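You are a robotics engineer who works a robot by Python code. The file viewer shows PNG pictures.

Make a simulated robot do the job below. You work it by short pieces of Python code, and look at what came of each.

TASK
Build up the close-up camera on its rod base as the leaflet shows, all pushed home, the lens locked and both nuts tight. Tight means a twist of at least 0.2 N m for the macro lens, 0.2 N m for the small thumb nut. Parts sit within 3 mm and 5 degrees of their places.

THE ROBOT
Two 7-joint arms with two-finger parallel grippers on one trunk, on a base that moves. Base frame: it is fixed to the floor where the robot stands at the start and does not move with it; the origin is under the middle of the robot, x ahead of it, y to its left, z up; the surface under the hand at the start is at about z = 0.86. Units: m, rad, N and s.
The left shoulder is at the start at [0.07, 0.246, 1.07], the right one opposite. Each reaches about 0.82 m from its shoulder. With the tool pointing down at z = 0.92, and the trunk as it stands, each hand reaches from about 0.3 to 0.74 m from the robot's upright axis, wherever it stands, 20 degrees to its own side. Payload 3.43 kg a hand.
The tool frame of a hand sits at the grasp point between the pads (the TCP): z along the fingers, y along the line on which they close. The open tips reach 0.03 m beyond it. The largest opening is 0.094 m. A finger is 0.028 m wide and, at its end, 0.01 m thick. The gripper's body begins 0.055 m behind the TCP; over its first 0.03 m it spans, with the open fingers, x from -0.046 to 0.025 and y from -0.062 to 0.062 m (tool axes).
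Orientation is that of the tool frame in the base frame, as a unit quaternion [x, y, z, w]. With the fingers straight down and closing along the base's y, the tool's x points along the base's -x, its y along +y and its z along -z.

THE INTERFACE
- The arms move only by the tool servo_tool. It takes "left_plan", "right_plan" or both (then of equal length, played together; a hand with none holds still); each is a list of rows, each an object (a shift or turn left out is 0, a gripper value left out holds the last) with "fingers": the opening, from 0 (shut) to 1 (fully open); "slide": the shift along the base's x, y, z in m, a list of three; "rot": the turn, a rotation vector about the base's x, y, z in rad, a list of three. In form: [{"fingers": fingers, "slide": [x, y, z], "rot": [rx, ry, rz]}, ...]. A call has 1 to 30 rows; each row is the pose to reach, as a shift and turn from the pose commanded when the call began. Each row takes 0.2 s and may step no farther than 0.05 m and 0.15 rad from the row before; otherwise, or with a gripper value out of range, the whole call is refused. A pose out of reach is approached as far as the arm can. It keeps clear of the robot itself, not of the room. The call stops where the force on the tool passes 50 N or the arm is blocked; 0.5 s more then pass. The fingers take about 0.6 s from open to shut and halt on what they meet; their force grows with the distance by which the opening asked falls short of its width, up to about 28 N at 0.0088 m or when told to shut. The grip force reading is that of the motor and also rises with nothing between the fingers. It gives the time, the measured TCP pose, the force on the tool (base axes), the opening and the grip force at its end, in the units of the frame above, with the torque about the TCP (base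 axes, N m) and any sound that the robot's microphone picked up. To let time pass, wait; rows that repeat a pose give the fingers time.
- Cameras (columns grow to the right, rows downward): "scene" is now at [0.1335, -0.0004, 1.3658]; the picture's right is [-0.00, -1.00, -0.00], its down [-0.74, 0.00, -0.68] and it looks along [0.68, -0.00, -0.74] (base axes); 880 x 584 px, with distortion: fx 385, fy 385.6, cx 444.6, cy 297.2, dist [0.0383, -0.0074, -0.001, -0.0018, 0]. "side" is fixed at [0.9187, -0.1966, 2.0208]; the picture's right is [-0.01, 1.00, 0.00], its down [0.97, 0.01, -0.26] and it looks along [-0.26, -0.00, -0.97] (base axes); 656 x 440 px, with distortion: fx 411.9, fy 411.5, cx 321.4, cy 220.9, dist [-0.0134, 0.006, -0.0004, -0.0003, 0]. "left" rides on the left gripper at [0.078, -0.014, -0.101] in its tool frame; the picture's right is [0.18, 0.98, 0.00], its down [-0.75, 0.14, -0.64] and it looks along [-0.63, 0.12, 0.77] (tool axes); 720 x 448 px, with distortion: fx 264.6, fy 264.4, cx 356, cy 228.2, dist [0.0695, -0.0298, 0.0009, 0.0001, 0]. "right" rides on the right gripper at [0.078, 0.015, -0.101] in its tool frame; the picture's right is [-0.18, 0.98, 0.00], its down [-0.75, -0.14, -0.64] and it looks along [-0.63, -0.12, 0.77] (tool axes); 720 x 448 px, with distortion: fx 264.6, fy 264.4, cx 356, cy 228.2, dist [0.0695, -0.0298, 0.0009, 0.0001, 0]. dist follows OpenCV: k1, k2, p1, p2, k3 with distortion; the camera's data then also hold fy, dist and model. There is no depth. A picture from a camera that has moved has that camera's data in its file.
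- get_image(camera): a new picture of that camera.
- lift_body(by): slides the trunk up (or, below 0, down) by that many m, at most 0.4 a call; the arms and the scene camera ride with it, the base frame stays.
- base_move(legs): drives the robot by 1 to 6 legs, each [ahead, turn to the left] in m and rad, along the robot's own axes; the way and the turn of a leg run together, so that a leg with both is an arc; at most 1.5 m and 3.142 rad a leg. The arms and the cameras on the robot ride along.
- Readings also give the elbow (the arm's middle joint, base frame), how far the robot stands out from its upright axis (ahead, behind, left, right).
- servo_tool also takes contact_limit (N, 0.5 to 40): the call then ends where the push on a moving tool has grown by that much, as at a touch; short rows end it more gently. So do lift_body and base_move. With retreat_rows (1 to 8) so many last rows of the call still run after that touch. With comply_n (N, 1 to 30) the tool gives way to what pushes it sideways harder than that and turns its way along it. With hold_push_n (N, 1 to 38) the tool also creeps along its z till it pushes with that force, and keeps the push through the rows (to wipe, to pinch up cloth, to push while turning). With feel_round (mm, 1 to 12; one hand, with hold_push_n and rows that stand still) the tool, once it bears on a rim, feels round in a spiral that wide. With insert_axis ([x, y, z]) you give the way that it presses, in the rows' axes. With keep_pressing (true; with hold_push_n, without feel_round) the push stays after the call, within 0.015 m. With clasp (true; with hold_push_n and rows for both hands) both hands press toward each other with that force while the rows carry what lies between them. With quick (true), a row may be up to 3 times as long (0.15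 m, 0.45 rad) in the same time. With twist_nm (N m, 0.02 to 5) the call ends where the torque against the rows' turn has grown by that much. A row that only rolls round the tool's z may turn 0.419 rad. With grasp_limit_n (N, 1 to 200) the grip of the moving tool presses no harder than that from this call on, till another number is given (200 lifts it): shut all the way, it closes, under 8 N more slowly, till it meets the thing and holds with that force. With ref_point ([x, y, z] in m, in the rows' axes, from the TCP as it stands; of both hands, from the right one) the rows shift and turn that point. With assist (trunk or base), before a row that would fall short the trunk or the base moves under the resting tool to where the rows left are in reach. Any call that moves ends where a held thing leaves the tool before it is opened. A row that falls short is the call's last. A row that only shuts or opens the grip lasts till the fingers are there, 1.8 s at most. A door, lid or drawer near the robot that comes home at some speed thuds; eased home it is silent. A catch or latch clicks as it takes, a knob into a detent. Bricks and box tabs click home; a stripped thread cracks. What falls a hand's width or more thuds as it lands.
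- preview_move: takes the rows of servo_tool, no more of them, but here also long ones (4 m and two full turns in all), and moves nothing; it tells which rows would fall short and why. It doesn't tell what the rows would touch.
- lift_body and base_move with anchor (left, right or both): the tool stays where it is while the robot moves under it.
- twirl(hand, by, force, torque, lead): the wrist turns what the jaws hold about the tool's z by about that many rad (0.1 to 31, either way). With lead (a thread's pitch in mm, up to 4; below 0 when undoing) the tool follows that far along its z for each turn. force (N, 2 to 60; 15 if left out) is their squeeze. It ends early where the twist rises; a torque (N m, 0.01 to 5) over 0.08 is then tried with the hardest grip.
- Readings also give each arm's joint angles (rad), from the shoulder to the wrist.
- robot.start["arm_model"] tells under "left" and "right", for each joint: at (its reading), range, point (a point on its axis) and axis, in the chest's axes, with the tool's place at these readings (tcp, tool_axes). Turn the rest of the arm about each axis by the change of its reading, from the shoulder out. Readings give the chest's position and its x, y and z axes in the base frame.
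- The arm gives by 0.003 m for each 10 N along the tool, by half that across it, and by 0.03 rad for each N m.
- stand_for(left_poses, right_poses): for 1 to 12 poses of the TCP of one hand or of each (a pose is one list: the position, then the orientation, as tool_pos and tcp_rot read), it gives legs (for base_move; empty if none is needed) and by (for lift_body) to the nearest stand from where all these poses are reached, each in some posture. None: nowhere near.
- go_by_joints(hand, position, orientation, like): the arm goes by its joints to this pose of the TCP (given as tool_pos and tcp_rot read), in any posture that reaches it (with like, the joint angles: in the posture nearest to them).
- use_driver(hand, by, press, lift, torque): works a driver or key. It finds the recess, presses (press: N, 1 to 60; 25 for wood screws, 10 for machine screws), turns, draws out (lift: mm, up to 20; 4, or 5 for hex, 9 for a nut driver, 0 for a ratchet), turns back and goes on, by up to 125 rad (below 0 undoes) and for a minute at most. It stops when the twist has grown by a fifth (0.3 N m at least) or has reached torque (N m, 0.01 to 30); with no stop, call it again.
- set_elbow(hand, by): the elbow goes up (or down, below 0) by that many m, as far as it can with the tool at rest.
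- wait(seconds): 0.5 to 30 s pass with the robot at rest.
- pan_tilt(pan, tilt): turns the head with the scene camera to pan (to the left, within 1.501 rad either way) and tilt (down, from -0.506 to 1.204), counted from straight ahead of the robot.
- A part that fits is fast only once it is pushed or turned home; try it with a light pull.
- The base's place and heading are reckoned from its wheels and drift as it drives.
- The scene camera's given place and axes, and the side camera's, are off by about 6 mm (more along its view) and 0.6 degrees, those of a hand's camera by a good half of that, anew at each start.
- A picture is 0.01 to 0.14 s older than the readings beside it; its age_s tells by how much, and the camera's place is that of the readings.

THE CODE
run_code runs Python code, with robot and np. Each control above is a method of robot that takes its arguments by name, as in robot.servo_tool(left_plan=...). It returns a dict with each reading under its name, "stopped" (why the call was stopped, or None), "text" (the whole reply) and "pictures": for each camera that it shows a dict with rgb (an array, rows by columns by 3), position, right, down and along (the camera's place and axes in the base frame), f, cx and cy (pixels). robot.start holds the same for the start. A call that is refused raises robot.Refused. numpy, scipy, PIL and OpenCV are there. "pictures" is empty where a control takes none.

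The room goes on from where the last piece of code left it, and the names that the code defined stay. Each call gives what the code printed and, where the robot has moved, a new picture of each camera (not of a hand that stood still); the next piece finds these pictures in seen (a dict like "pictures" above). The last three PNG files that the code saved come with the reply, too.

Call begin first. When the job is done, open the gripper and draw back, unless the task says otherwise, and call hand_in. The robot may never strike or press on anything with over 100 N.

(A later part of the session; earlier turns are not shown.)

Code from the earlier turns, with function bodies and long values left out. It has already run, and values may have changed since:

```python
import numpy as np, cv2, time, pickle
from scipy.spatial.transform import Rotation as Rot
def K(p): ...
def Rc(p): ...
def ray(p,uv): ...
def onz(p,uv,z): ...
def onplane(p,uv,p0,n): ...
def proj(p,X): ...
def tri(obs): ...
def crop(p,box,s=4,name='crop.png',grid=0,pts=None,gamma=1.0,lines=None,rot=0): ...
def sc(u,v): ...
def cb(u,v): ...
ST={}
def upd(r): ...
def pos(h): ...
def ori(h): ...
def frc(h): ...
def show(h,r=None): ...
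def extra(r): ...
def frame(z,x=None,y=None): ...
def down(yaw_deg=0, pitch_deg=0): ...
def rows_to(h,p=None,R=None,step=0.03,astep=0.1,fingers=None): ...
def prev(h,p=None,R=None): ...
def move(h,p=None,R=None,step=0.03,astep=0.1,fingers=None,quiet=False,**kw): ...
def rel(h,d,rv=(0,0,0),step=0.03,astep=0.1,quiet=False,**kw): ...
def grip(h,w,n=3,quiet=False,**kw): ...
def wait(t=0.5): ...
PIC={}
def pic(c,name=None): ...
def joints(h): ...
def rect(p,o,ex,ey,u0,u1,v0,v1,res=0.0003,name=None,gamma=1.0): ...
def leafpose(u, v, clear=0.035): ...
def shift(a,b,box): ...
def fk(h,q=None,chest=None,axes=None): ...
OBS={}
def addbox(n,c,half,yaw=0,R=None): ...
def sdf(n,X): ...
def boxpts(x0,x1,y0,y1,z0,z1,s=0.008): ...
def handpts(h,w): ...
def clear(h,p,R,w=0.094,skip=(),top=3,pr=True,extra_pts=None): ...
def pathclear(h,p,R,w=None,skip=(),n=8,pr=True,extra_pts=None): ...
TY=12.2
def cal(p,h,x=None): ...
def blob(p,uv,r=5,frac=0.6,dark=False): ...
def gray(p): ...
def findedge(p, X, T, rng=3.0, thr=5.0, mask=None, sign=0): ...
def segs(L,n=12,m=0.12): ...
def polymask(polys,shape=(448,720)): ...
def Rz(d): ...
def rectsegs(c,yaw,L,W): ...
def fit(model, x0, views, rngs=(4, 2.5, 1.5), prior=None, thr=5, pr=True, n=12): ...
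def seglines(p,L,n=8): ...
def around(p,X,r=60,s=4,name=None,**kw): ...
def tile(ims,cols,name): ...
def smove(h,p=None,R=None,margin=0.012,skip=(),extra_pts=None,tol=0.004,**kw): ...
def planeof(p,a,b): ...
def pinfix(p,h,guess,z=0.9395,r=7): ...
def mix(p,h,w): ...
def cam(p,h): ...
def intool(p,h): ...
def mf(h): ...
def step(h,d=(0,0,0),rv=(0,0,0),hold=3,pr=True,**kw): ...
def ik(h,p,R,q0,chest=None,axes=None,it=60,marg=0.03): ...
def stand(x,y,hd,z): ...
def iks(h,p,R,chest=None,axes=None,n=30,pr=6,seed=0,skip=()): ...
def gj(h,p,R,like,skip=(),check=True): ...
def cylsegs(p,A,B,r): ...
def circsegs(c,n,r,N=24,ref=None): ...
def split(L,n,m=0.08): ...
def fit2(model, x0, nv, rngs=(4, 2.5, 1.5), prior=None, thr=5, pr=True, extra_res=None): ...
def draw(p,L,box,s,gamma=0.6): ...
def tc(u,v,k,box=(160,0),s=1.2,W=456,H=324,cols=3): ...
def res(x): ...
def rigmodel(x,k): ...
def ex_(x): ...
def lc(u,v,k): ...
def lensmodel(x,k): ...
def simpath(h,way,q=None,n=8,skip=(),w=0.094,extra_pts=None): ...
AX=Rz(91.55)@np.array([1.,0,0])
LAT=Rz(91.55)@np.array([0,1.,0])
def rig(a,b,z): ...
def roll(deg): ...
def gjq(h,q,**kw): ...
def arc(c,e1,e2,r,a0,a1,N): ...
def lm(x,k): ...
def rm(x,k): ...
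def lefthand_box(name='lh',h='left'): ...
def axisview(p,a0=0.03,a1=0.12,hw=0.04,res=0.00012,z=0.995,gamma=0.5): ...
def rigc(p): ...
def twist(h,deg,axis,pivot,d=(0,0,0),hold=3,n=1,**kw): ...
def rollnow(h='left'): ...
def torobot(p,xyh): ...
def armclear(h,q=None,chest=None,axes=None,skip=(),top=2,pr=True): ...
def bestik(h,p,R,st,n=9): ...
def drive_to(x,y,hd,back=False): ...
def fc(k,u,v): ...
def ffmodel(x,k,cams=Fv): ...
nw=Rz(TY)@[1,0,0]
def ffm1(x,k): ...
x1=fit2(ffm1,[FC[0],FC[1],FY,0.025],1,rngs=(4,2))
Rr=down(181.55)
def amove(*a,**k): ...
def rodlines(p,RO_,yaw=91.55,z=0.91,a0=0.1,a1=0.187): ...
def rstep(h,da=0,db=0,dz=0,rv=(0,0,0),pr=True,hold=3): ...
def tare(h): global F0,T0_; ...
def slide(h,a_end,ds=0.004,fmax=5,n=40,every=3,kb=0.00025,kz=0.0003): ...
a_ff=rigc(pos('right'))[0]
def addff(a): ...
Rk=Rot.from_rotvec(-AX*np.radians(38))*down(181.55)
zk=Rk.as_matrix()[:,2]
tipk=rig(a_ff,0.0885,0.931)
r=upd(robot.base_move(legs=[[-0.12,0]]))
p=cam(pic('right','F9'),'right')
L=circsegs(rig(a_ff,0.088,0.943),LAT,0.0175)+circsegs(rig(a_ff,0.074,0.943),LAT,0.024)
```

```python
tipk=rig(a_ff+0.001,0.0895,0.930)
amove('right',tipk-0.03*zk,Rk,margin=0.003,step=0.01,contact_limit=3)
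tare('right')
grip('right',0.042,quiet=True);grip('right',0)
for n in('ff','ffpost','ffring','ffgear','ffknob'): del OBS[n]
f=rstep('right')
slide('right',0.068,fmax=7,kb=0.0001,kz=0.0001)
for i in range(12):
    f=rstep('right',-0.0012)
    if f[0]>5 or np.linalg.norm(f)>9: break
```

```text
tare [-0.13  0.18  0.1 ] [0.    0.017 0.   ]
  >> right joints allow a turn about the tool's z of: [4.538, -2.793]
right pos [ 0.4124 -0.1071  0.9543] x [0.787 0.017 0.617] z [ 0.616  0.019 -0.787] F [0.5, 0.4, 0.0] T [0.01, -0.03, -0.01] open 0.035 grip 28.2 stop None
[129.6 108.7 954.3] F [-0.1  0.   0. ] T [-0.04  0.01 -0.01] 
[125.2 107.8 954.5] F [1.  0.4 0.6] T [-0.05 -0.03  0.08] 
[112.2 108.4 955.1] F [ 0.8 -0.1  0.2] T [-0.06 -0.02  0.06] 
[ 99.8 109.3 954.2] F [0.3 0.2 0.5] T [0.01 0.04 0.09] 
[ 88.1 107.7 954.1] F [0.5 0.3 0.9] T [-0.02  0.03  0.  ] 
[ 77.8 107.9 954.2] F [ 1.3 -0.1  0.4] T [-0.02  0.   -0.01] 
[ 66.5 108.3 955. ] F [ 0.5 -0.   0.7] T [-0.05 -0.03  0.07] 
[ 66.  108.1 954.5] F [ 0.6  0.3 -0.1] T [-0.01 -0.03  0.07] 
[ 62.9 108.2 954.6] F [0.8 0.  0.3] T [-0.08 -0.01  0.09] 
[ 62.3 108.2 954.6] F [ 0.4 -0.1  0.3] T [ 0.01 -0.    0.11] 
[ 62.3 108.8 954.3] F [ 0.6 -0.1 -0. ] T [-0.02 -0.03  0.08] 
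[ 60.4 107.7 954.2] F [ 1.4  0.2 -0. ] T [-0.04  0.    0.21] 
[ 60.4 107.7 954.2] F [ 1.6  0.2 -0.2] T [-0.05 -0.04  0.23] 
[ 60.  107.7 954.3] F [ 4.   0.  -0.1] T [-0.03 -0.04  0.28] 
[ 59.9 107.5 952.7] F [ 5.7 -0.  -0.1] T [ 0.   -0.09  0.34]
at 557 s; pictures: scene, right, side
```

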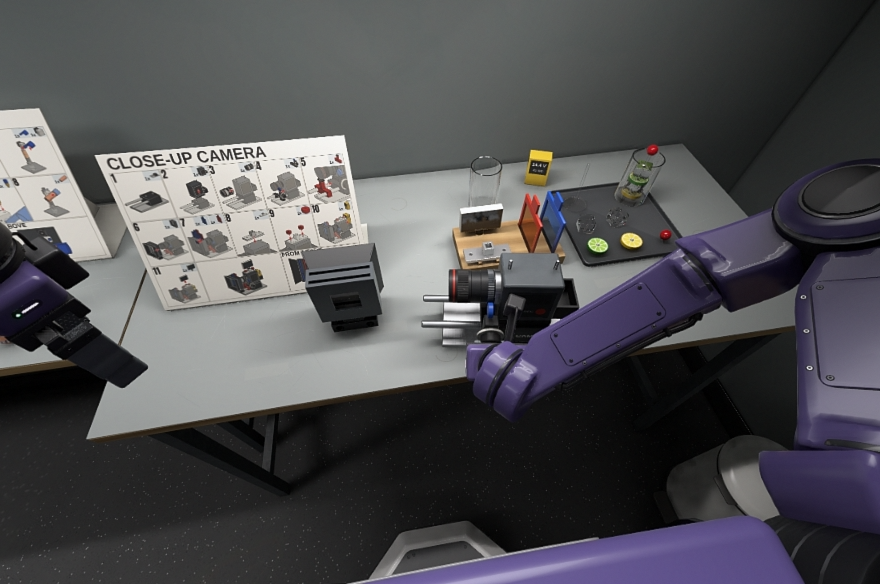

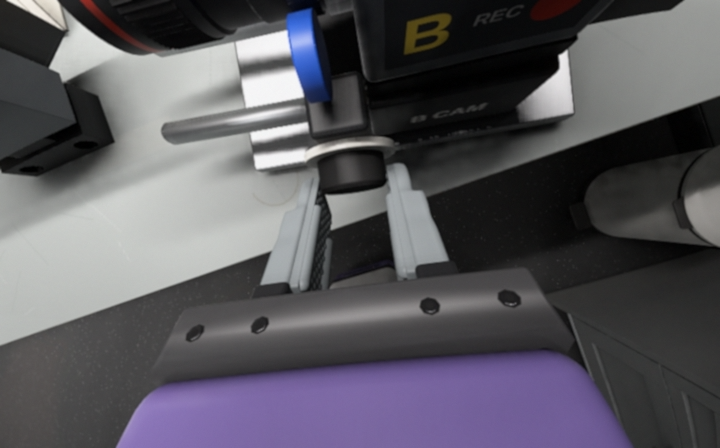

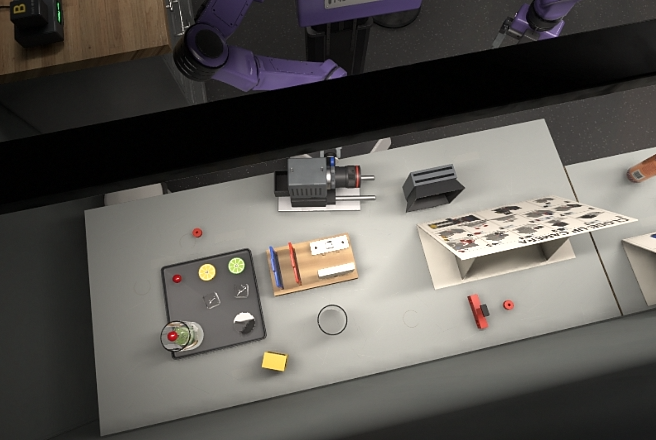

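```python
rstep('right',0.002)
grip('right',0.056,quiet=True)
rel('right',-zk*0.06,step=0.01,quiet=True);addff(0.0615)
amove('right',[0.42,-0.30,1.13],down(170));amove('right',[0.45,-0.42,1.17],down(120));joints('right')
for i,(p_,y_,t_) in enumerate([([0.47,0.09,1.04],12,30),([0.53,0.11,1.07],12,0),([0.53,0.20,1.06],-78,20),([0.55,0.08,1.08],-150,0)]):
    if i==0: amove('left',[0.44,0.12,1.12],down(12,10))
    if i==3: amove('left',[0.53,0.16,1.09],down(-100,0))
    amove('left',p_,down(y_,t_));wait(.5);pic('left','X%d'%i)
joints('left')
X=[cam(PIC['X%d'%i],'left') for i in range(4)]
tile([crop(X[i],(180,0,540,290),1.9,None,gamma=0.45) for i in range(4)],2,'a.png')
```

```text
[ 60.2 107.5 952.7] F [ 3.5 -0.3 -0.1] T [-0.02 -0.06  0.29] 
right [2.574, 1.499, 0.841, 2.077, -0.597, -2.224, -0.529] elbow [0.1952, -0.6287, 1.2875] chest [-0.0191, -0.1265, 1.2611]
left [1.583, 0.347, 1.587, 1.183, -0.941, -1.934, -1.363] elbow [0.2608, 0.2536, 1.2615] chest [-0.0198, -0.128, 1.2584]
at 591 s; pictures: scene, right, left, side, a.png
```

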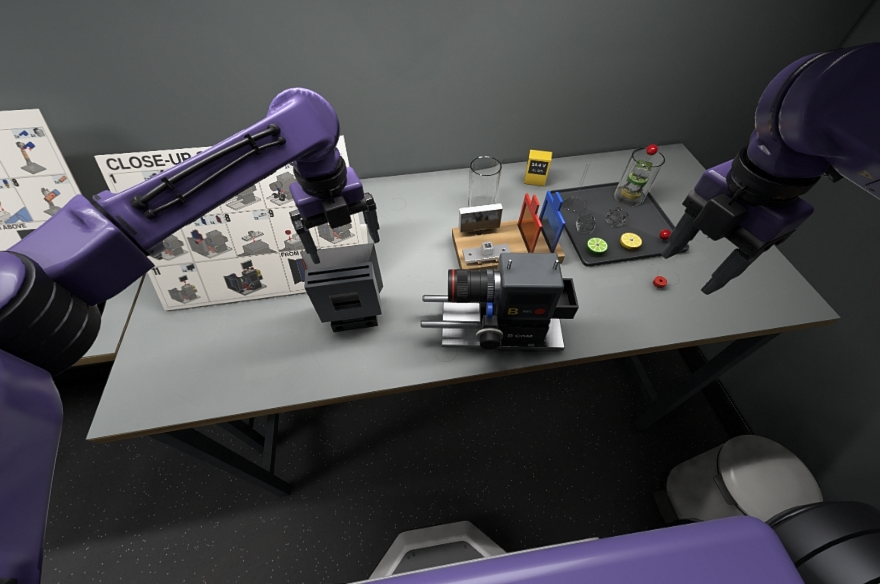

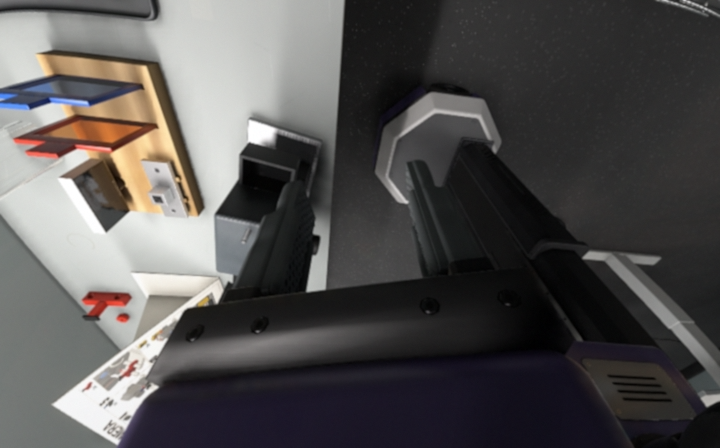

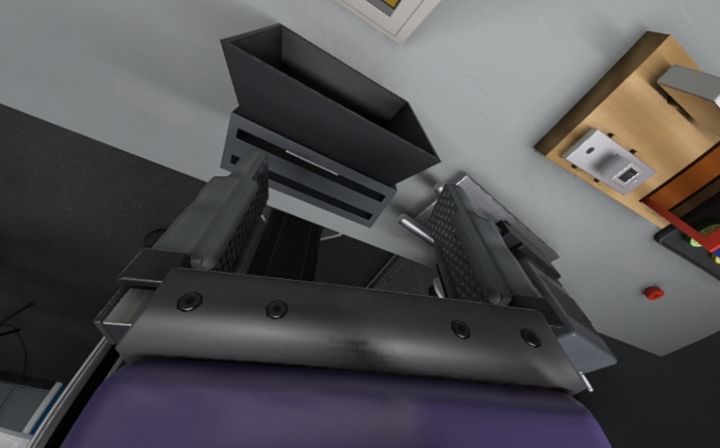

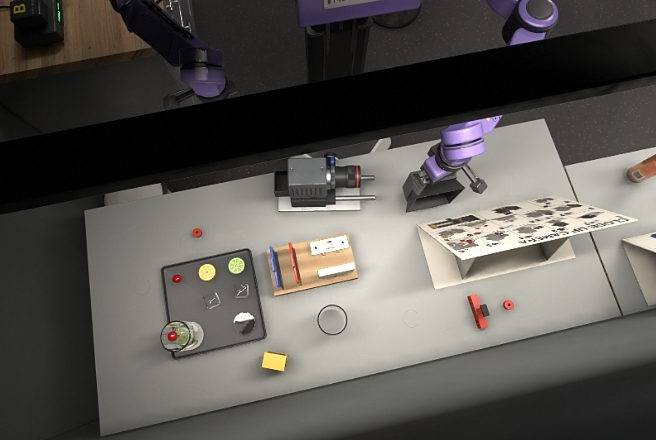

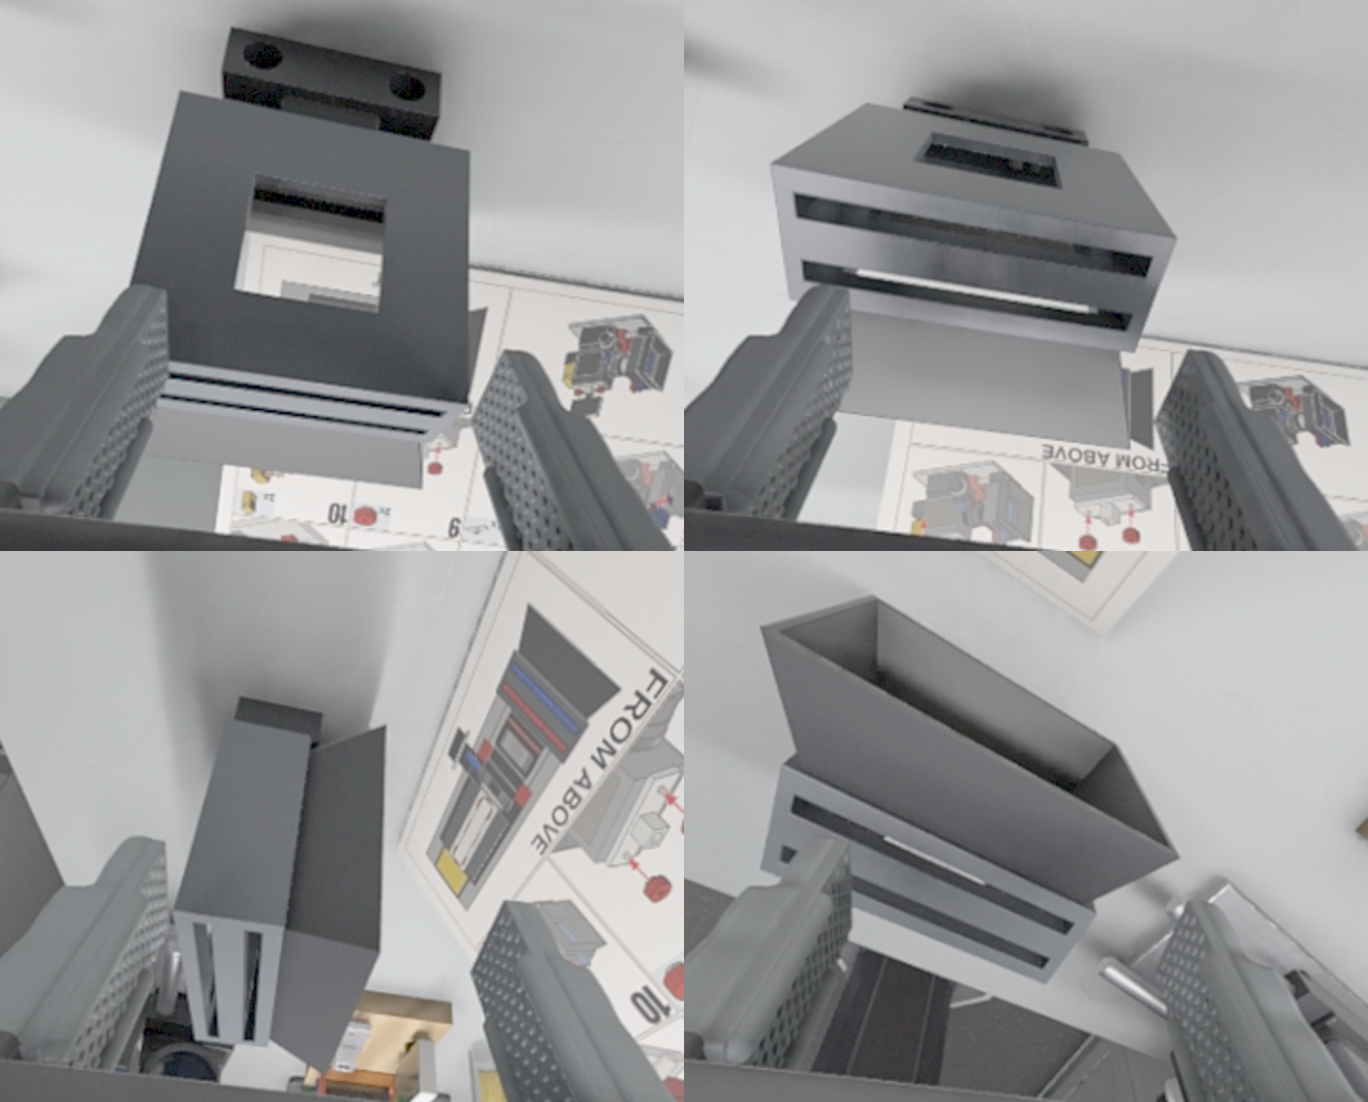

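```python
def xc_(k,u,v): return (X[k],tc(u,v,k,(180,0),1.9,684,551,2))
mp={}
for n,o in {'top rear L':[xc_(0,468,402),xc_(1,1175,238),xc_(2,173,909)],'top rear R':[xc_(1,771,163),xc_(2,195,1040),xc_(3,1046,981)],
 'top front L':[xc_(1,1134,351),xc_(2,283,930),xc_(3,783,766)],'top front R':[xc_(2,267,1046),xc_(3,1096,910),xc_(1,789,298)],
 'bot rear L':[xc_(0,470,151),xc_(1,1121,154),xc_(2,228,720)],'bot rear R':[xc_(0,181,91),xc_(1,866,103)],
 'flare top L':[xc_(0,422,488),xc_(1,1128,449),xc_(2,379,950),xc_(3,762,627)],'flare top R':[xc_(3,1179,857),xc_(2,327,1072)],'flare bot L':[xc_(2,385,726),xc_(3,874,596),xc_(0,487,309)],
 'clamp rear bot L':[xc_(0,441,74),xc_(1,1086,133),xc_(2,240,698)],'clamp rear bot R':[xc_(0,232,28),xc_(1,909,97)]}.items():
    mp[n],e=tri(o);print(n,mp[n],np.abs(e).max())
d=mp['top rear L']-mp['top rear R']+mp['top front L']-mp['top front R'];ML=d*[1,1,0]/np.linalg.norm(d[:2]);MA=np.cross(ML,[0,0,1]);MO=(mp['top rear L']+mp['top rear R'])/2*[1,1,0]
print(MO,np.degrees(np.arctan2(MA[1],MA[0])))
mcoord=lambda P_:(np.array([(P_-MO)@MA,(P_-MO)@ML,P_[2]-0.86])*1000).round(1)
for n in mp: print(n,mcoord(mp[n]))
for n,q in {'hole R':(262,55),'hole L':(407,87),'win':(255,175),'win2':(386,200),'win3':(379,313),'win4':(234,289),'clamp top':(223,71)}.items(): print(n,mcoord(onplane(*xc_(0,*q),MO,MA)))
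zt=np.mean([mp[n][2] for n in mp if n.startswith('top')])
for q in[(793,193),(1153,256),(1146,278),(797,217),(803,260),(1132,316),(1126,331),(806,280)]: print('slot',mcoord(onz(*xc_(1,*q),zt)))
```

```text
top rear L [0.4887 0.1455 1.0134] 0.6
top rear R [0.5143 0.0334 1.0136] 1.6
top front L [0.5268 0.1531 1.0145] 1.9
top front R [0.5524 0.0418 1.0125] 0.7
bot rear L [0.4886 0.1462 0.902 ] 1.6
bot rear R [0.5129 0.0345 0.9024] 0.4
flare top L [0.559  0.169  1.0235] 2.3
flare top R [0.5886 0.0405 1.0211] 1.8
flare bot L [0.5539 0.1818 0.9195] 28.0
clamp rear bot L [0.4911 0.1335 0.8627] 1.5
clamp rear bot R [0.5101 0.0468 0.8628] 1.0
[0.5015 0.0894 0.    ] 12.936804629168506
top rear L [  0.1  57.5 153.4]
top rear R [ -0.1 -57.5 153.6]
top front L [ 38.9  56.4 154.5]
top front R [ 39.  -57.9 152.5]
bot rear L [ 0.1 58.2 42. ]
bot rear R [ -1.2 -56.   42.4]
flare top L [ 73.9  64.7 163.5]
flare top R [ 73.9 -67.1 161.1]
flare bot L [71.7 78.3 59.5]
clamp rear bot L [-0.3 45.3  2.7]
clamp rear bot R [ -1.2 -43.4   2.8]
hole R [ -0.  -29.4  12.4]
hole L [-0.  31.  12.7]
win [ -0.  -24.   73.9]
win2 [-0.  25.4 73.9]
win3 [  0.   25.6 123.9]
win4 [  0.  -24.3 123.8]
clamp top [ -0.  -42.9  25.8]
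slot [  6.  -51.9 153.5]
slot [  6.   53.1 153.5]
slot [ 12.9  53.3 153.5]
slot [ 12.3 -51.6 153.5]
slot [ 24.8 -51.3 153.5]
slot [ 25.9  53.  153.5]
slot [ 31.5  52.7 153.5]
slot [ 31.  -51.1 153.5]
at 591 s; pictures: none, as the robot has not moved
```

```python
MY=12.94
addbox('matte',MO+MA*0.037+[0,0,0.942],[0.038,0.067,0.082],MY)
amove('left',[0.45,0.12,1.14],down(-60));amove('left',[0.32,0.12,1.23],down(-30))
amove('right',[0.45,-0.36,1.23],down(90));joints('right')
upd(robot.pan_tilt(pan=-0.45,tilt=0.9))
drive_to(0.275,0.045,55);show('right');show('left')
amove('right',[0.85,0.17,1.2],down(105));wait(.5);p=cam(pic('right','S0'),'right');joints('right')
print('leaf foot',onz(p,(357,14),0.862))
```

```text
right [2.674, 1.222, 0.81, 2.019, -0.428, -2.115, 0.047] elbow [0.2197, -0.6017, 1.3608] chest [-0.0188, -0.1276, 1.2628]
[[0.0, 0.329], [0.343, 0.0], [0.0, 0.43]]
[0.2798, 0.0512, 0.969] None
right pos [0.7768 0.2117 1.2273] x [ 0.694 -0.72   0.004] z [ 0.004 -0.002 -1.   ] F [-0.1, -0.3, 0.3] T [-0.02, -0.02, 0.01] open 0.0561 grip 0.1 stop None
left pos [0.3507 0.4644 1.2303] x [-0.97  -0.242  0.005] z [-0.006  0.003 -1.   ] F [0.2, -0.2, 0.0] T [-0.02, -0.01, -0.01] open 0.0937 grip 0.1 stop None
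right [2.714, 1.403, 0.712, 1.93, -0.532, -2.227, 0.408] elbow [0.7793, -0.1483, 1.3125] chest [0.277, 0.0522, 1.2619]
leaf foot [0.8512 0.1011 0.862 ]
at 613 s; pictures: scene, right, left, side
```

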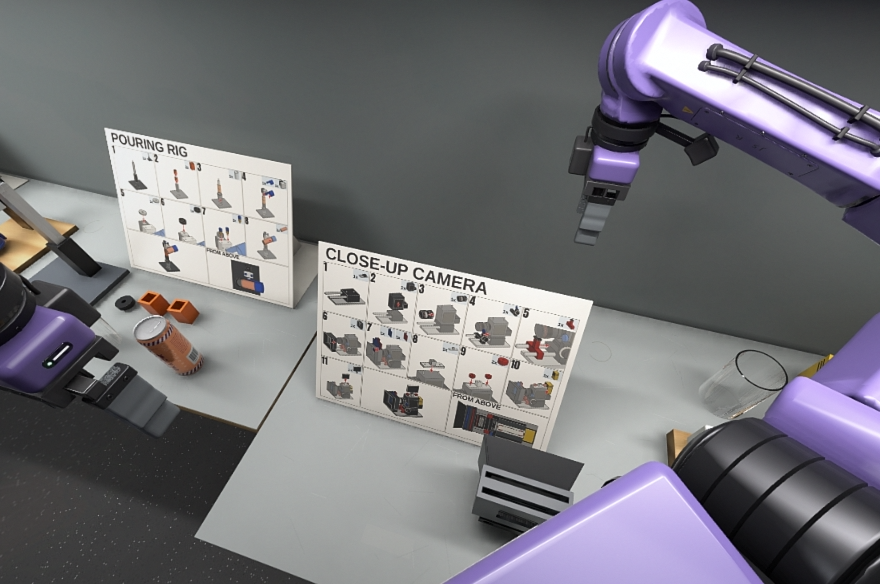

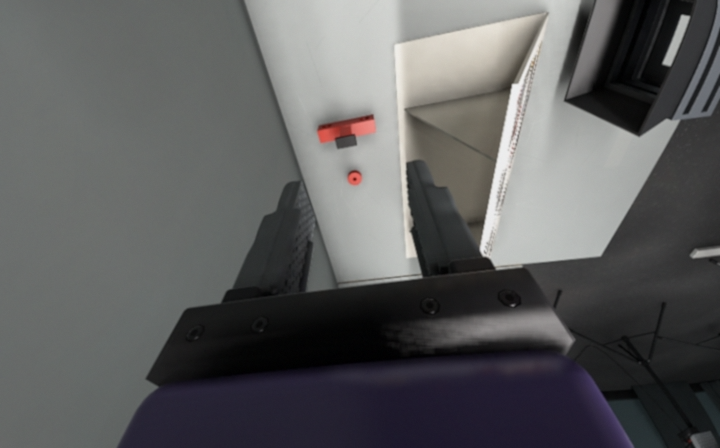

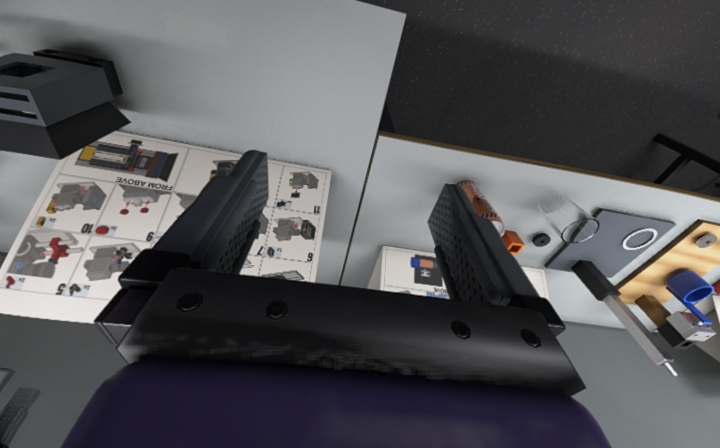

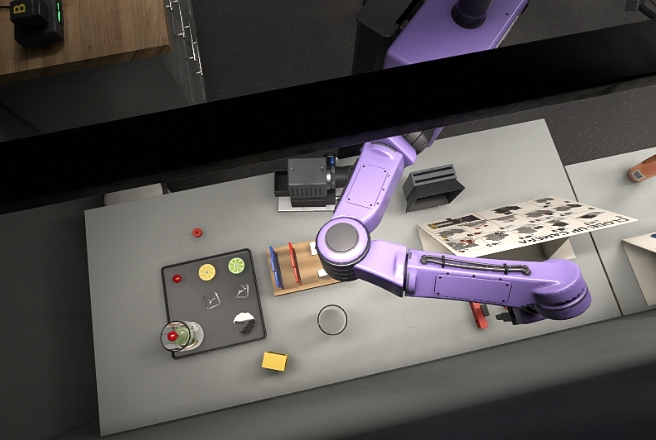

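```python
print('leaf foot',onz(p,(394,44),0.862),onz(p,(548,14),0.862),'wall',onz(p,(262,60),0.86)@nw,'top edge',onz(p,(512,85),1.128))
addbox('leafstand',[0.683,0.31,0.91],[0.075,0.21,0.05],TY);addbox('leaffoot',np.array([0.7974,0.1262,0.861])+Rz(TY)@[-0.093,0.21,0],[0.093,0.21,0.003],TY)
addbox('wall',[1.013+0.041,0,1.3],[0.04,1.5,1.0],TY)
amove('right',[0.865,0.17,1.0],down(105),margin=0.02);wait(.5);pic('right','S1');joints('right');armclear('right')
amove('right',[0.865,0.235,1.0],down(105),margin=0.02);wait(.5);pic('right','S2');joints('right');armclear('right')
amove('right',[0.875,0.16,0.96],down(105,20),margin=0.02);wait(.5);pic('right','S3');joints('right');armclear('right')
Sv=[cam(PIC['S%d'%i],'right') for i in(1,2,3)]
tile([around(q,[0.864,0.228,0.885],(80,70),3.2,gamma=0.6) for q in Sv],3,'a.png')
```

```text
leaf foot [0.7992 0.128  0.862 ] [0.6101 0.0848 0.862 ] wall 0.9905829539508559 top edge [0.7636 0.1195 1.128 ]
right [2.368, 1.447, 0.518, 1.944, -1.136, -1.536, 0.04] elbow [0.7861, -0.1485, 1.2772] chest [0.277, 0.0521, 1.2619]
arm clear [(0.0564, 'wrist', 'wall'), (0.0664, 'wrist', 'leaflet')]
right [2.204, 1.131, 0.6, 1.791, -1.007, -1.354, 0.007] elbow [0.8039, -0.0683, 1.3229] chest [0.2781, 0.0523, 1.2606]
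arm clear [(0.0415, 'wrist', 'wall'), (0.0545, 'fore2', 'wall')]
right [2.257, 1.723, 0.588, 1.901, -1.194, -1.232, -0.36] elbow [0.7524, -0.197, 1.2248] chest [0.278, 0.0533, 1.2629]
arm clear [(0.0418, 'wrist', 'wall'), (0.0548, 'fore2', 'wall')]
at 622 s; pictures: scene, right, side, a.png
```

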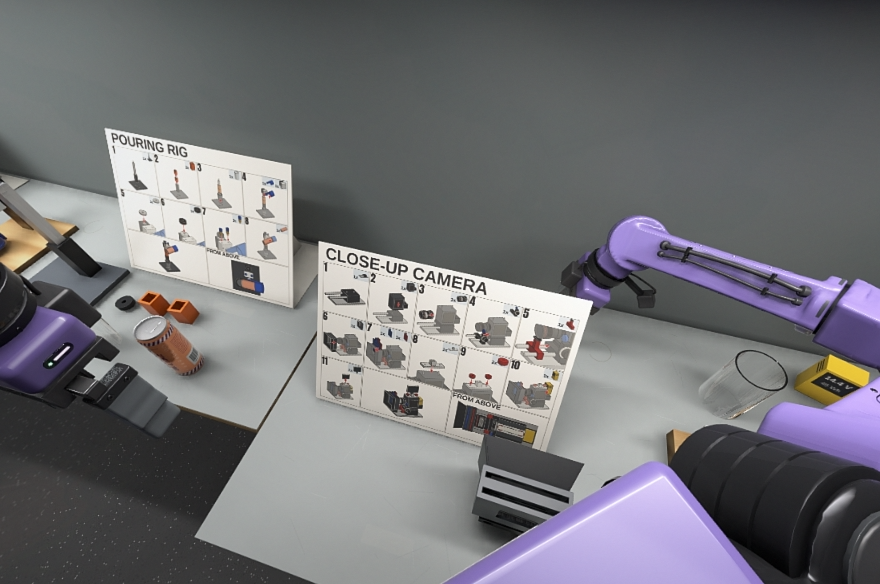

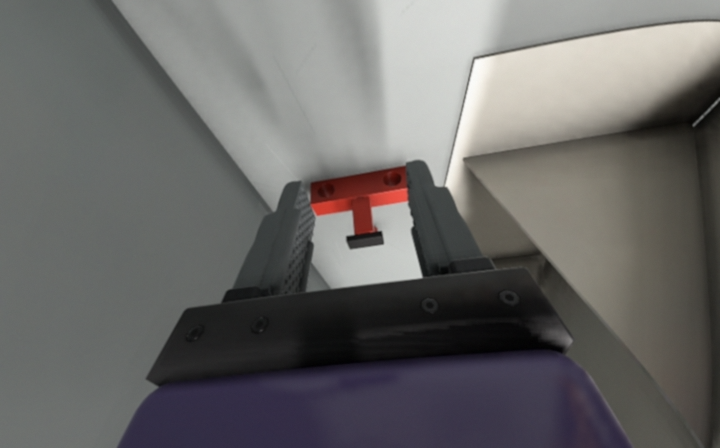

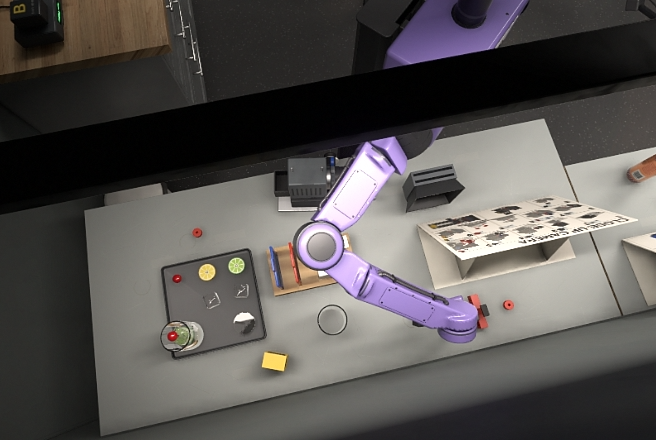

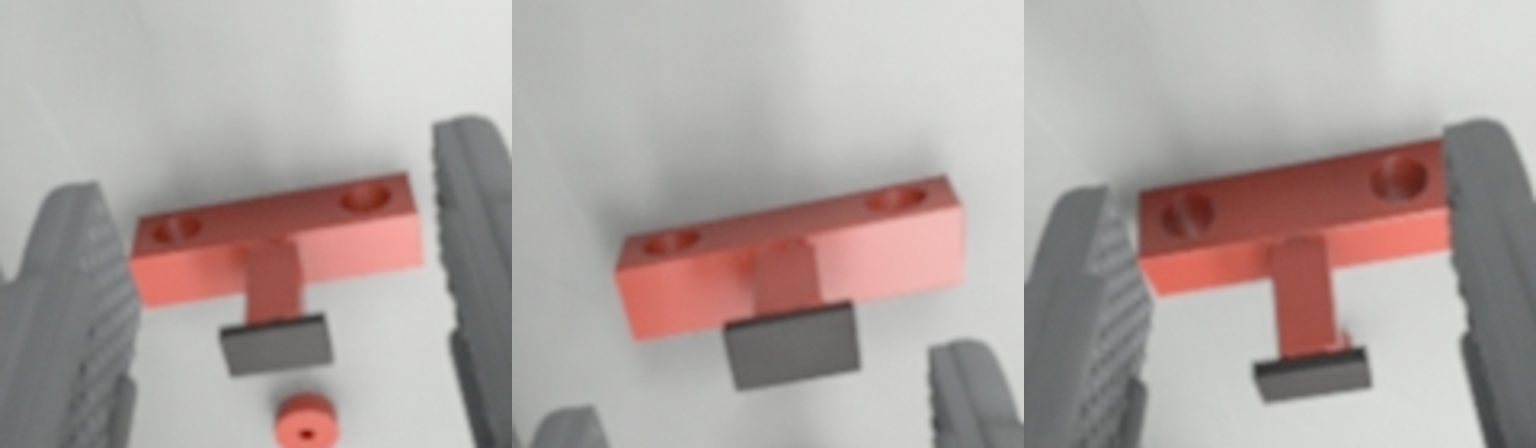

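```python
def sc_(k,u,v):
    c=proj(Sv[k],[0.864,0.228,0.885]);return (Sv[k],tc(u,v,k,(int(c[0])-80,int(c[1])-70),3.2,512,448,3))
sp={}
for n,o in {'bar top near A':[sc_(0,131,259),sc_(1,615,269),sc_(2,1140,258)],'bar top far A':[sc_(0,146,308),sc_(1,636,342),sc_(2,1161,296)],
 'bar top near B':[sc_(0,418,211),sc_(1,964,205)],'bar top far B':[sc_(0,423,265),sc_(1,964,283)],'bar bot near A':[sc_(0,140,217),sc_(1,626,236),sc_(2,1141,191)],
 'pad near A':[sc_(0,220,338),sc_(1,723,326),sc_(2,1255,373)],'pad far A':[sc_(0,230,378),sc_(1,737,391),sc_(2,1264,403)],'pad near B':[sc_(0,327,322),sc_(1,853,307),sc_(2,1367,357)],'pad far B':[sc_(0,333,363),sc_(1,861,369),sc_(2,1372,387)],
 'hole A':[sc_(0,177,231),sc_(1,671,242),sc_(2,1188,215)],'hole B':[sc_(0,366,198),sc_(1,896,199),sc_(2,1399,179)],'post A':[sc_(0,245,247),sc_(2,1271,242),sc_(1,756,249)],'post B':[sc_(0,296,239),sc_(2,1324,235),sc_(1,813,240)]}.items():
    sp[n],e=tri(o);print(n,sp[n],np.abs(e).max())
SC=np.mean([sp[n] for n in('bar top near A','bar top far A','bar top near B','bar top far B')],0)*[1,1,0]
d=sp['bar top near A']+sp['bar top far A']-sp['bar top near B']-sp['bar top far B']+sp['hole A']-sp['hole B'];SU=d*[1,1,0]/np.linalg.norm(d[:2]);SV=np.cross([0,0,1],SU);SY=np.degrees(np.arctan2(SU[1],SU[0]));print(SC,SY)
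for n in sp: print(n,(np.array([(sp[n]-SC)@SU,(sp[n]-SC)@SV,sp[n][2]-0.86])*1000).round(1))
```

```text
bar top near A [0.9032 0.2423 0.8854] 0.4
bar top far A [0.8984 0.2621 0.885 ] 0.6
bar top near B [0.8172 0.2194 0.8843] 0.3
bar top far B [0.8122 0.2387 0.8843] 0.1
bar bot near A [0.9032 0.2425 0.8611] 0.5
pad near A [0.874  0.2368 0.9259] 0.9
pad far A [0.8704 0.2517 0.9267] 0.2
pad near B [0.8459 0.2301 0.9253] 0.6
pad far B [0.8423 0.2438 0.9267] 0.2
hole A [0.8898 0.2387 0.8732] 0.4
hole B [0.8318 0.2226 0.8733] 0.4
post A [0.8676 0.2336 0.8868] 0.6
post B [0.8531 0.2299 0.887 ] 0.4
[0.8578 0.2406 0.    ] 15.156467242562892
bar top near A [ 44.3 -10.3  25.4]
bar top far A [44.9 10.1 25. ]
bar top near B [-44.7  -9.9  24.3]
bar top far B [-44.4  10.1  24.3]
bar bot near A [ 44.4 -10.1   1.1]
pad near A [14.6 -7.9 65.9]
pad far A [15.1  7.4 66.7]
pad near B [-14.2  -7.1  65.3]
pad far B [-14.1   7.1  66.7]
hole A [ 30.5 -10.2  13.2]
hole B [-29.8 -10.6  13.3]
post A [ 7.7 -9.3 26.8]
post B [-7.3 -9.1 27. ]
at 622 s; pictures: none, as the robot has not moved
```

```python
S0=cam(PIC['S0'],'right')
bt,e=tri([(S0,(405,109)),(Sv[2],(464,157))]);print('brace foot',bt,e)
bn=Rz(TY)@[0,1,0]
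print('brace edge',[onplane(Sv[2],q,bt,bn).round(3) for q in[(540,250),(650,380)]],onplane(cam(PIC['F0'],'right'),(385,133),bt,bn))
OBS.pop('support',None)
addbox('sup',SC+[0,0,0.873],[0.045,0.01,0.013],SY);addbox('suppost',SC+[0,0,0.905],[0.015,0.009,0.022],SY)
Rs=down(SY);tg=SC+[0,0,0.86+0.079]
clear('right',tg,Rs,0.04,top=6);pathclear('right',[0.875,0.17,0.97],Rs,w=0.04)
q,ok=ik('right',tg,Rs,ST['right_joint angles']);print(q,ok);armclear('right',q)
```

```text
brace foot [0.7683 0.2078 0.8614] [[-0.3, 0.2], [0.5, -0.2]]
brace edge [array([0.745, 0.203, 0.955]), array([0.722, 0.198, 1.034])] [0.7187 0.1971 1.0148]
clear [(0.011, 'finger', 'suppost'), (0.0251, 'finger', 'sup'), (0.0331, 'cam', 'leaflet'), (0.049, 'finger', 'table'), (0.0518, 'body', 'wall'), (0.063, 'body', 'leafstand')]
path clear (0.0148, 'cam', 'leaflet', np.float64(0.88))
[ 2.0624  1.0111  0.5401  1.728  -1.07   -1.1106  1.5246] True
arm clear [(0.046, 'wrist', 'wall'), (0.059, 'fore2', 'wall')]
at 622 s; pictures: none, as the robot has not moved
```

```python
e1=np.array([0.70,0.193,1.10])-bt;L_=np.linalg.norm(e1);e1/=L_;e3=np.cross(e1,bn);e3/=np.linalg.norm(e3)
if e3[0]>0: e3=-e3
addbox('brace',bt+e1*L_/2+e3*0.02,[L_/2,0.005,0.02],R=np.array([e1,np.cross(e3,e1),e3]).T)
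amove('right',[0.872,0.2,0.985],down(105),fingers=0.04/0.094)
amove('right',[0.868,0.243,0.975],down(105))
pathclear('right',[0.866,0.243,0.972],Rs)
amove('right',[0.866,0.243,0.972],Rs,margin=0.015);joints('right');wait(.5);p=cam(pic('right','S4'),'right')
def supm(x,k):
    R=Rz(x[2]);o=np.array([x[0],x[1],0.86]);W=lambda u,v,z:o+R@np.array([u,v,z]);H=0.025;t=0.010
    return p,None,split([(W(-0.042,-t,H),W(-0.02,-t,H)),(W(-0.042,t,H),W(-0.02,t,H))],6)+split([(W(-0.0445,-t,0.001),W(-0.0445,t,0.001))],4)+split([(W(0.0145,-0.007,0.066),W(0.0145,0.007,0.066))],3)
x1=fit2(supm,[SC[0],SC[1],SY],1,rngs=(4,2),prior=[1,1,0.7]);draw(p,supm(x1,0)[2],(290,20,420,220),4,0.7).save('a.png')
```

```text
path clear (0.0143, 'body', 'wall', np.float64(0.38))
Traceback (most recent call last):
  File "code92", line 8, in <module>
    amove('right',[0.866,0.243,0.972],Rs,margin=0.015);joints('right');wait(.5);p=cam(pic('right','S4'),'right')
    ~~~~~^^^^^^^^^^^^^^^^^^^^^^^^^^^^^^^^^^^^^^^^^^^^^
  File "code78", line 4, in amove
    k.setdefault('tol',0.009);return _am(*a,**k)
                                     ~~~^^^^^^^^
  File "code71", line 5, in amove
    if b[0]<margin: raise Exception('too close %s'%(b,))
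                    ^^^^^^^^^^^^^^^^^^^^^^^^^^^^^^^^^^^^
Exception: too close (0.0143, 'body', 'wall', np.float64(0.38))
at 625 s; pictures: scene, right, side
```

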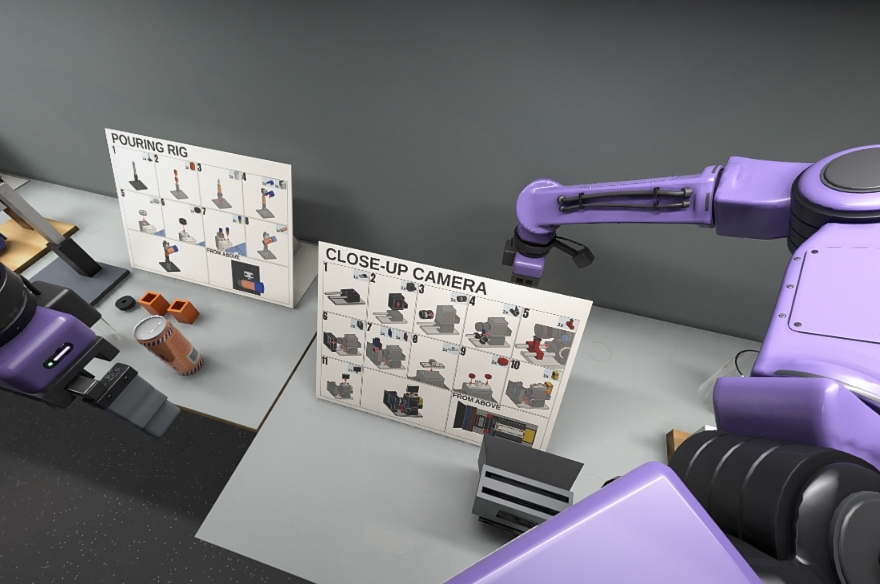

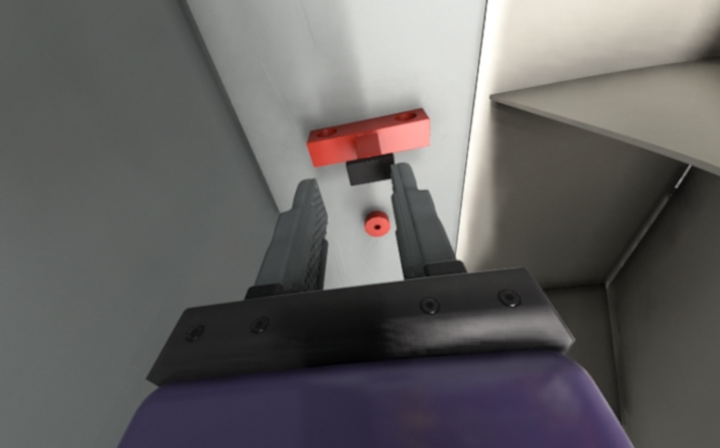

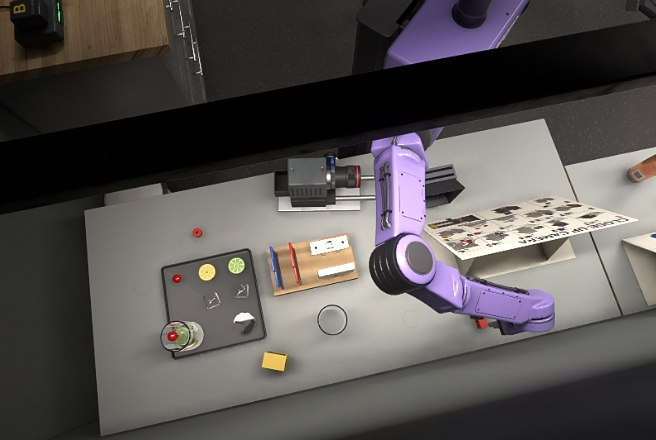

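```python
pn=cam(pic('right','S4a'),'right')
amove('right',[0.861,0.242,0.972],down(105))
pathclear('right',[0.861,0.242,0.970],Rs)
amove('right',[0.861,0.242,0.970],Rs,margin=0.015);joints('right');wait(.5);p=cam(pic('right','S4'),'right')
def supm(x,k):
    R=Rz(x[2]);o=np.array([x[0],x[1],0.86]);W=lambda u,v,z:o+R@np.array([u,v,z]);H=0.025;t=0.010
    return p,None,split([(W(-0.042,-t,H),W(-0.02,-t,H)),(W(-0.042,t,H),W(-0.02,t,H))],6)+split([(W(-0.0445,-t,0.012),W(-0.0445,t,0.012))],4)+split([(W(0.0145,-0.007,0.066),W(0.0145,0.007,0.066))],3)
x1=fit2(supm,[SC[0],SC[1],SY],1,rngs=(4,2),prior=[1,1,0.7]);draw(p,supm(x1,0)[2],(290,20,420,220),4,0.7).save('a.png')
```

```text
path clear (0.0133, 'finger', 'suppost', np.float64(0.5))
Traceback (most recent call last):
  File "code93", line 5, in <module>
    amove('right',[0.861,0.242,0.970],Rs,margin=0.015);joints('right');wait(.5);p=cam(pic('right','S4'),'right')
    ~~~~~^^^^^^^^^^^^^^^^^^^^^^^^^^^^^^^^^^^^^^^^^^^^^
  File "code78", line 4, in amove
    k.setdefault('tol',0.009);return _am(*a,**k)
                                     ~~~^^^^^^^^
  File "code71", line 5, in amove
    if b[0]<margin: raise Exception('too close %s'%(b,))
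                    ^^^^^^^^^^^^^^^^^^^^^^^^^^^^^^^^^^^^
Exception: too close (0.0133, 'finger', 'suppost', np.float64(0.5))
at 625 s; pictures: scene, right, side
```

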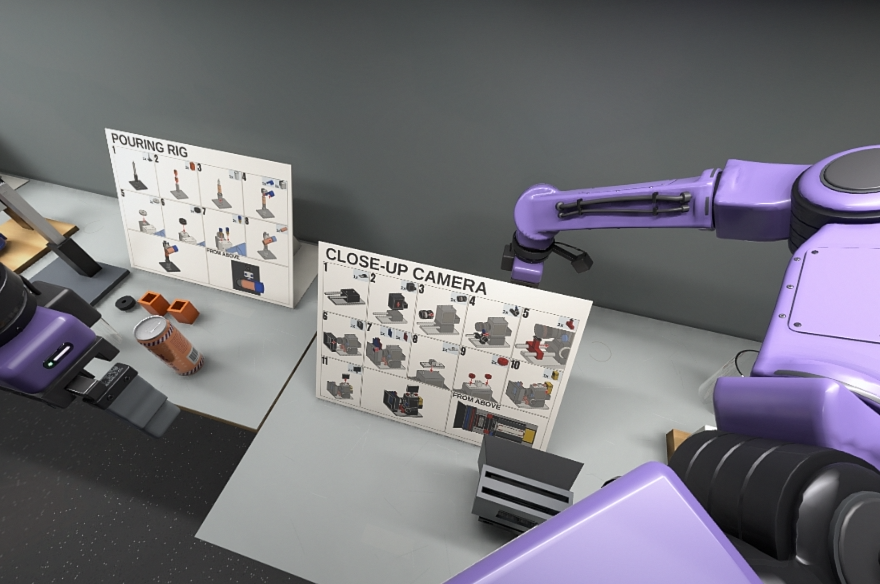

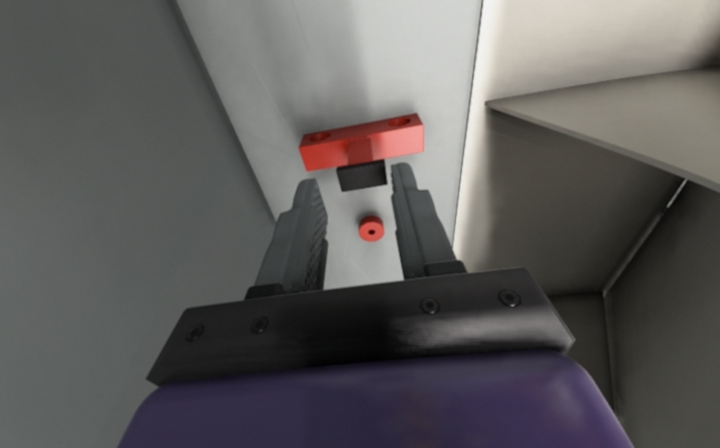

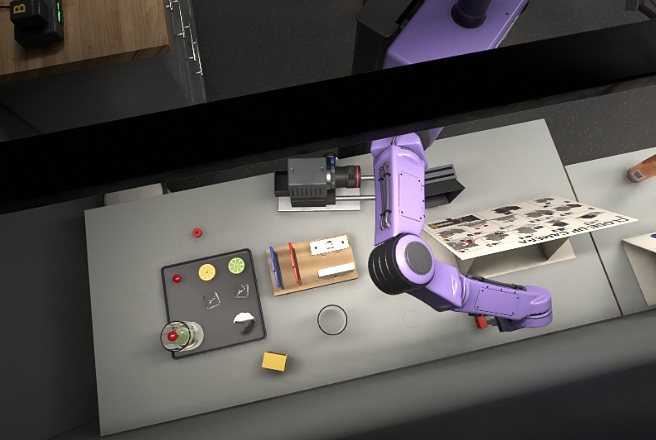

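```python
pn2=cam(pic('right','S4b'),'right')
n2,e=tri([(pn,(377,227)),(pn2,(371.5,232)),(Sv[0],sc_(0,307,434)[1]),(S0,(355,179))]);print(n2,e)
amove('right',[n2[0],n2[1]-0.02,0.975],down(105));joints('right');armclear('right')
amove('right',[n2[0],n2[1],0.935],down(105));wait(.5);p=cam(pic('right','U0'),'right');joints('right');armclear('right')
around(p,n2-[0,0,0.005],30,14,'a.png',gamma=0.8,grid=10)
```

```text
[0.8387 0.327  0.8764] [[0.6, -0.7], [0.2, -0.1], [0.4, 0.2], [-0.7, 0.3]]
right [2.0, 0.859, 0.698, 1.625, -0.935, -1.22, 0.035] elbow [0.7996, 0.0184, 1.3276] chest [0.2774, 0.0526, 1.2625]
arm clear [(0.0499, 'wrist', 'wall'), (0.0629, 'fore2', 'wall')]
right [1.864, 0.768, 0.733, 1.51, -0.967, -1.133, 0.002] elbow [0.7971, 0.0474, 1.3084] chest [0.2766, 0.0535, 1.2631]
arm clear [(0.0481, 'wrist', 'wall'), (0.059, 'wrist', 'leaflet')]
at 629 s; pictures: scene, right, side, a.png
```

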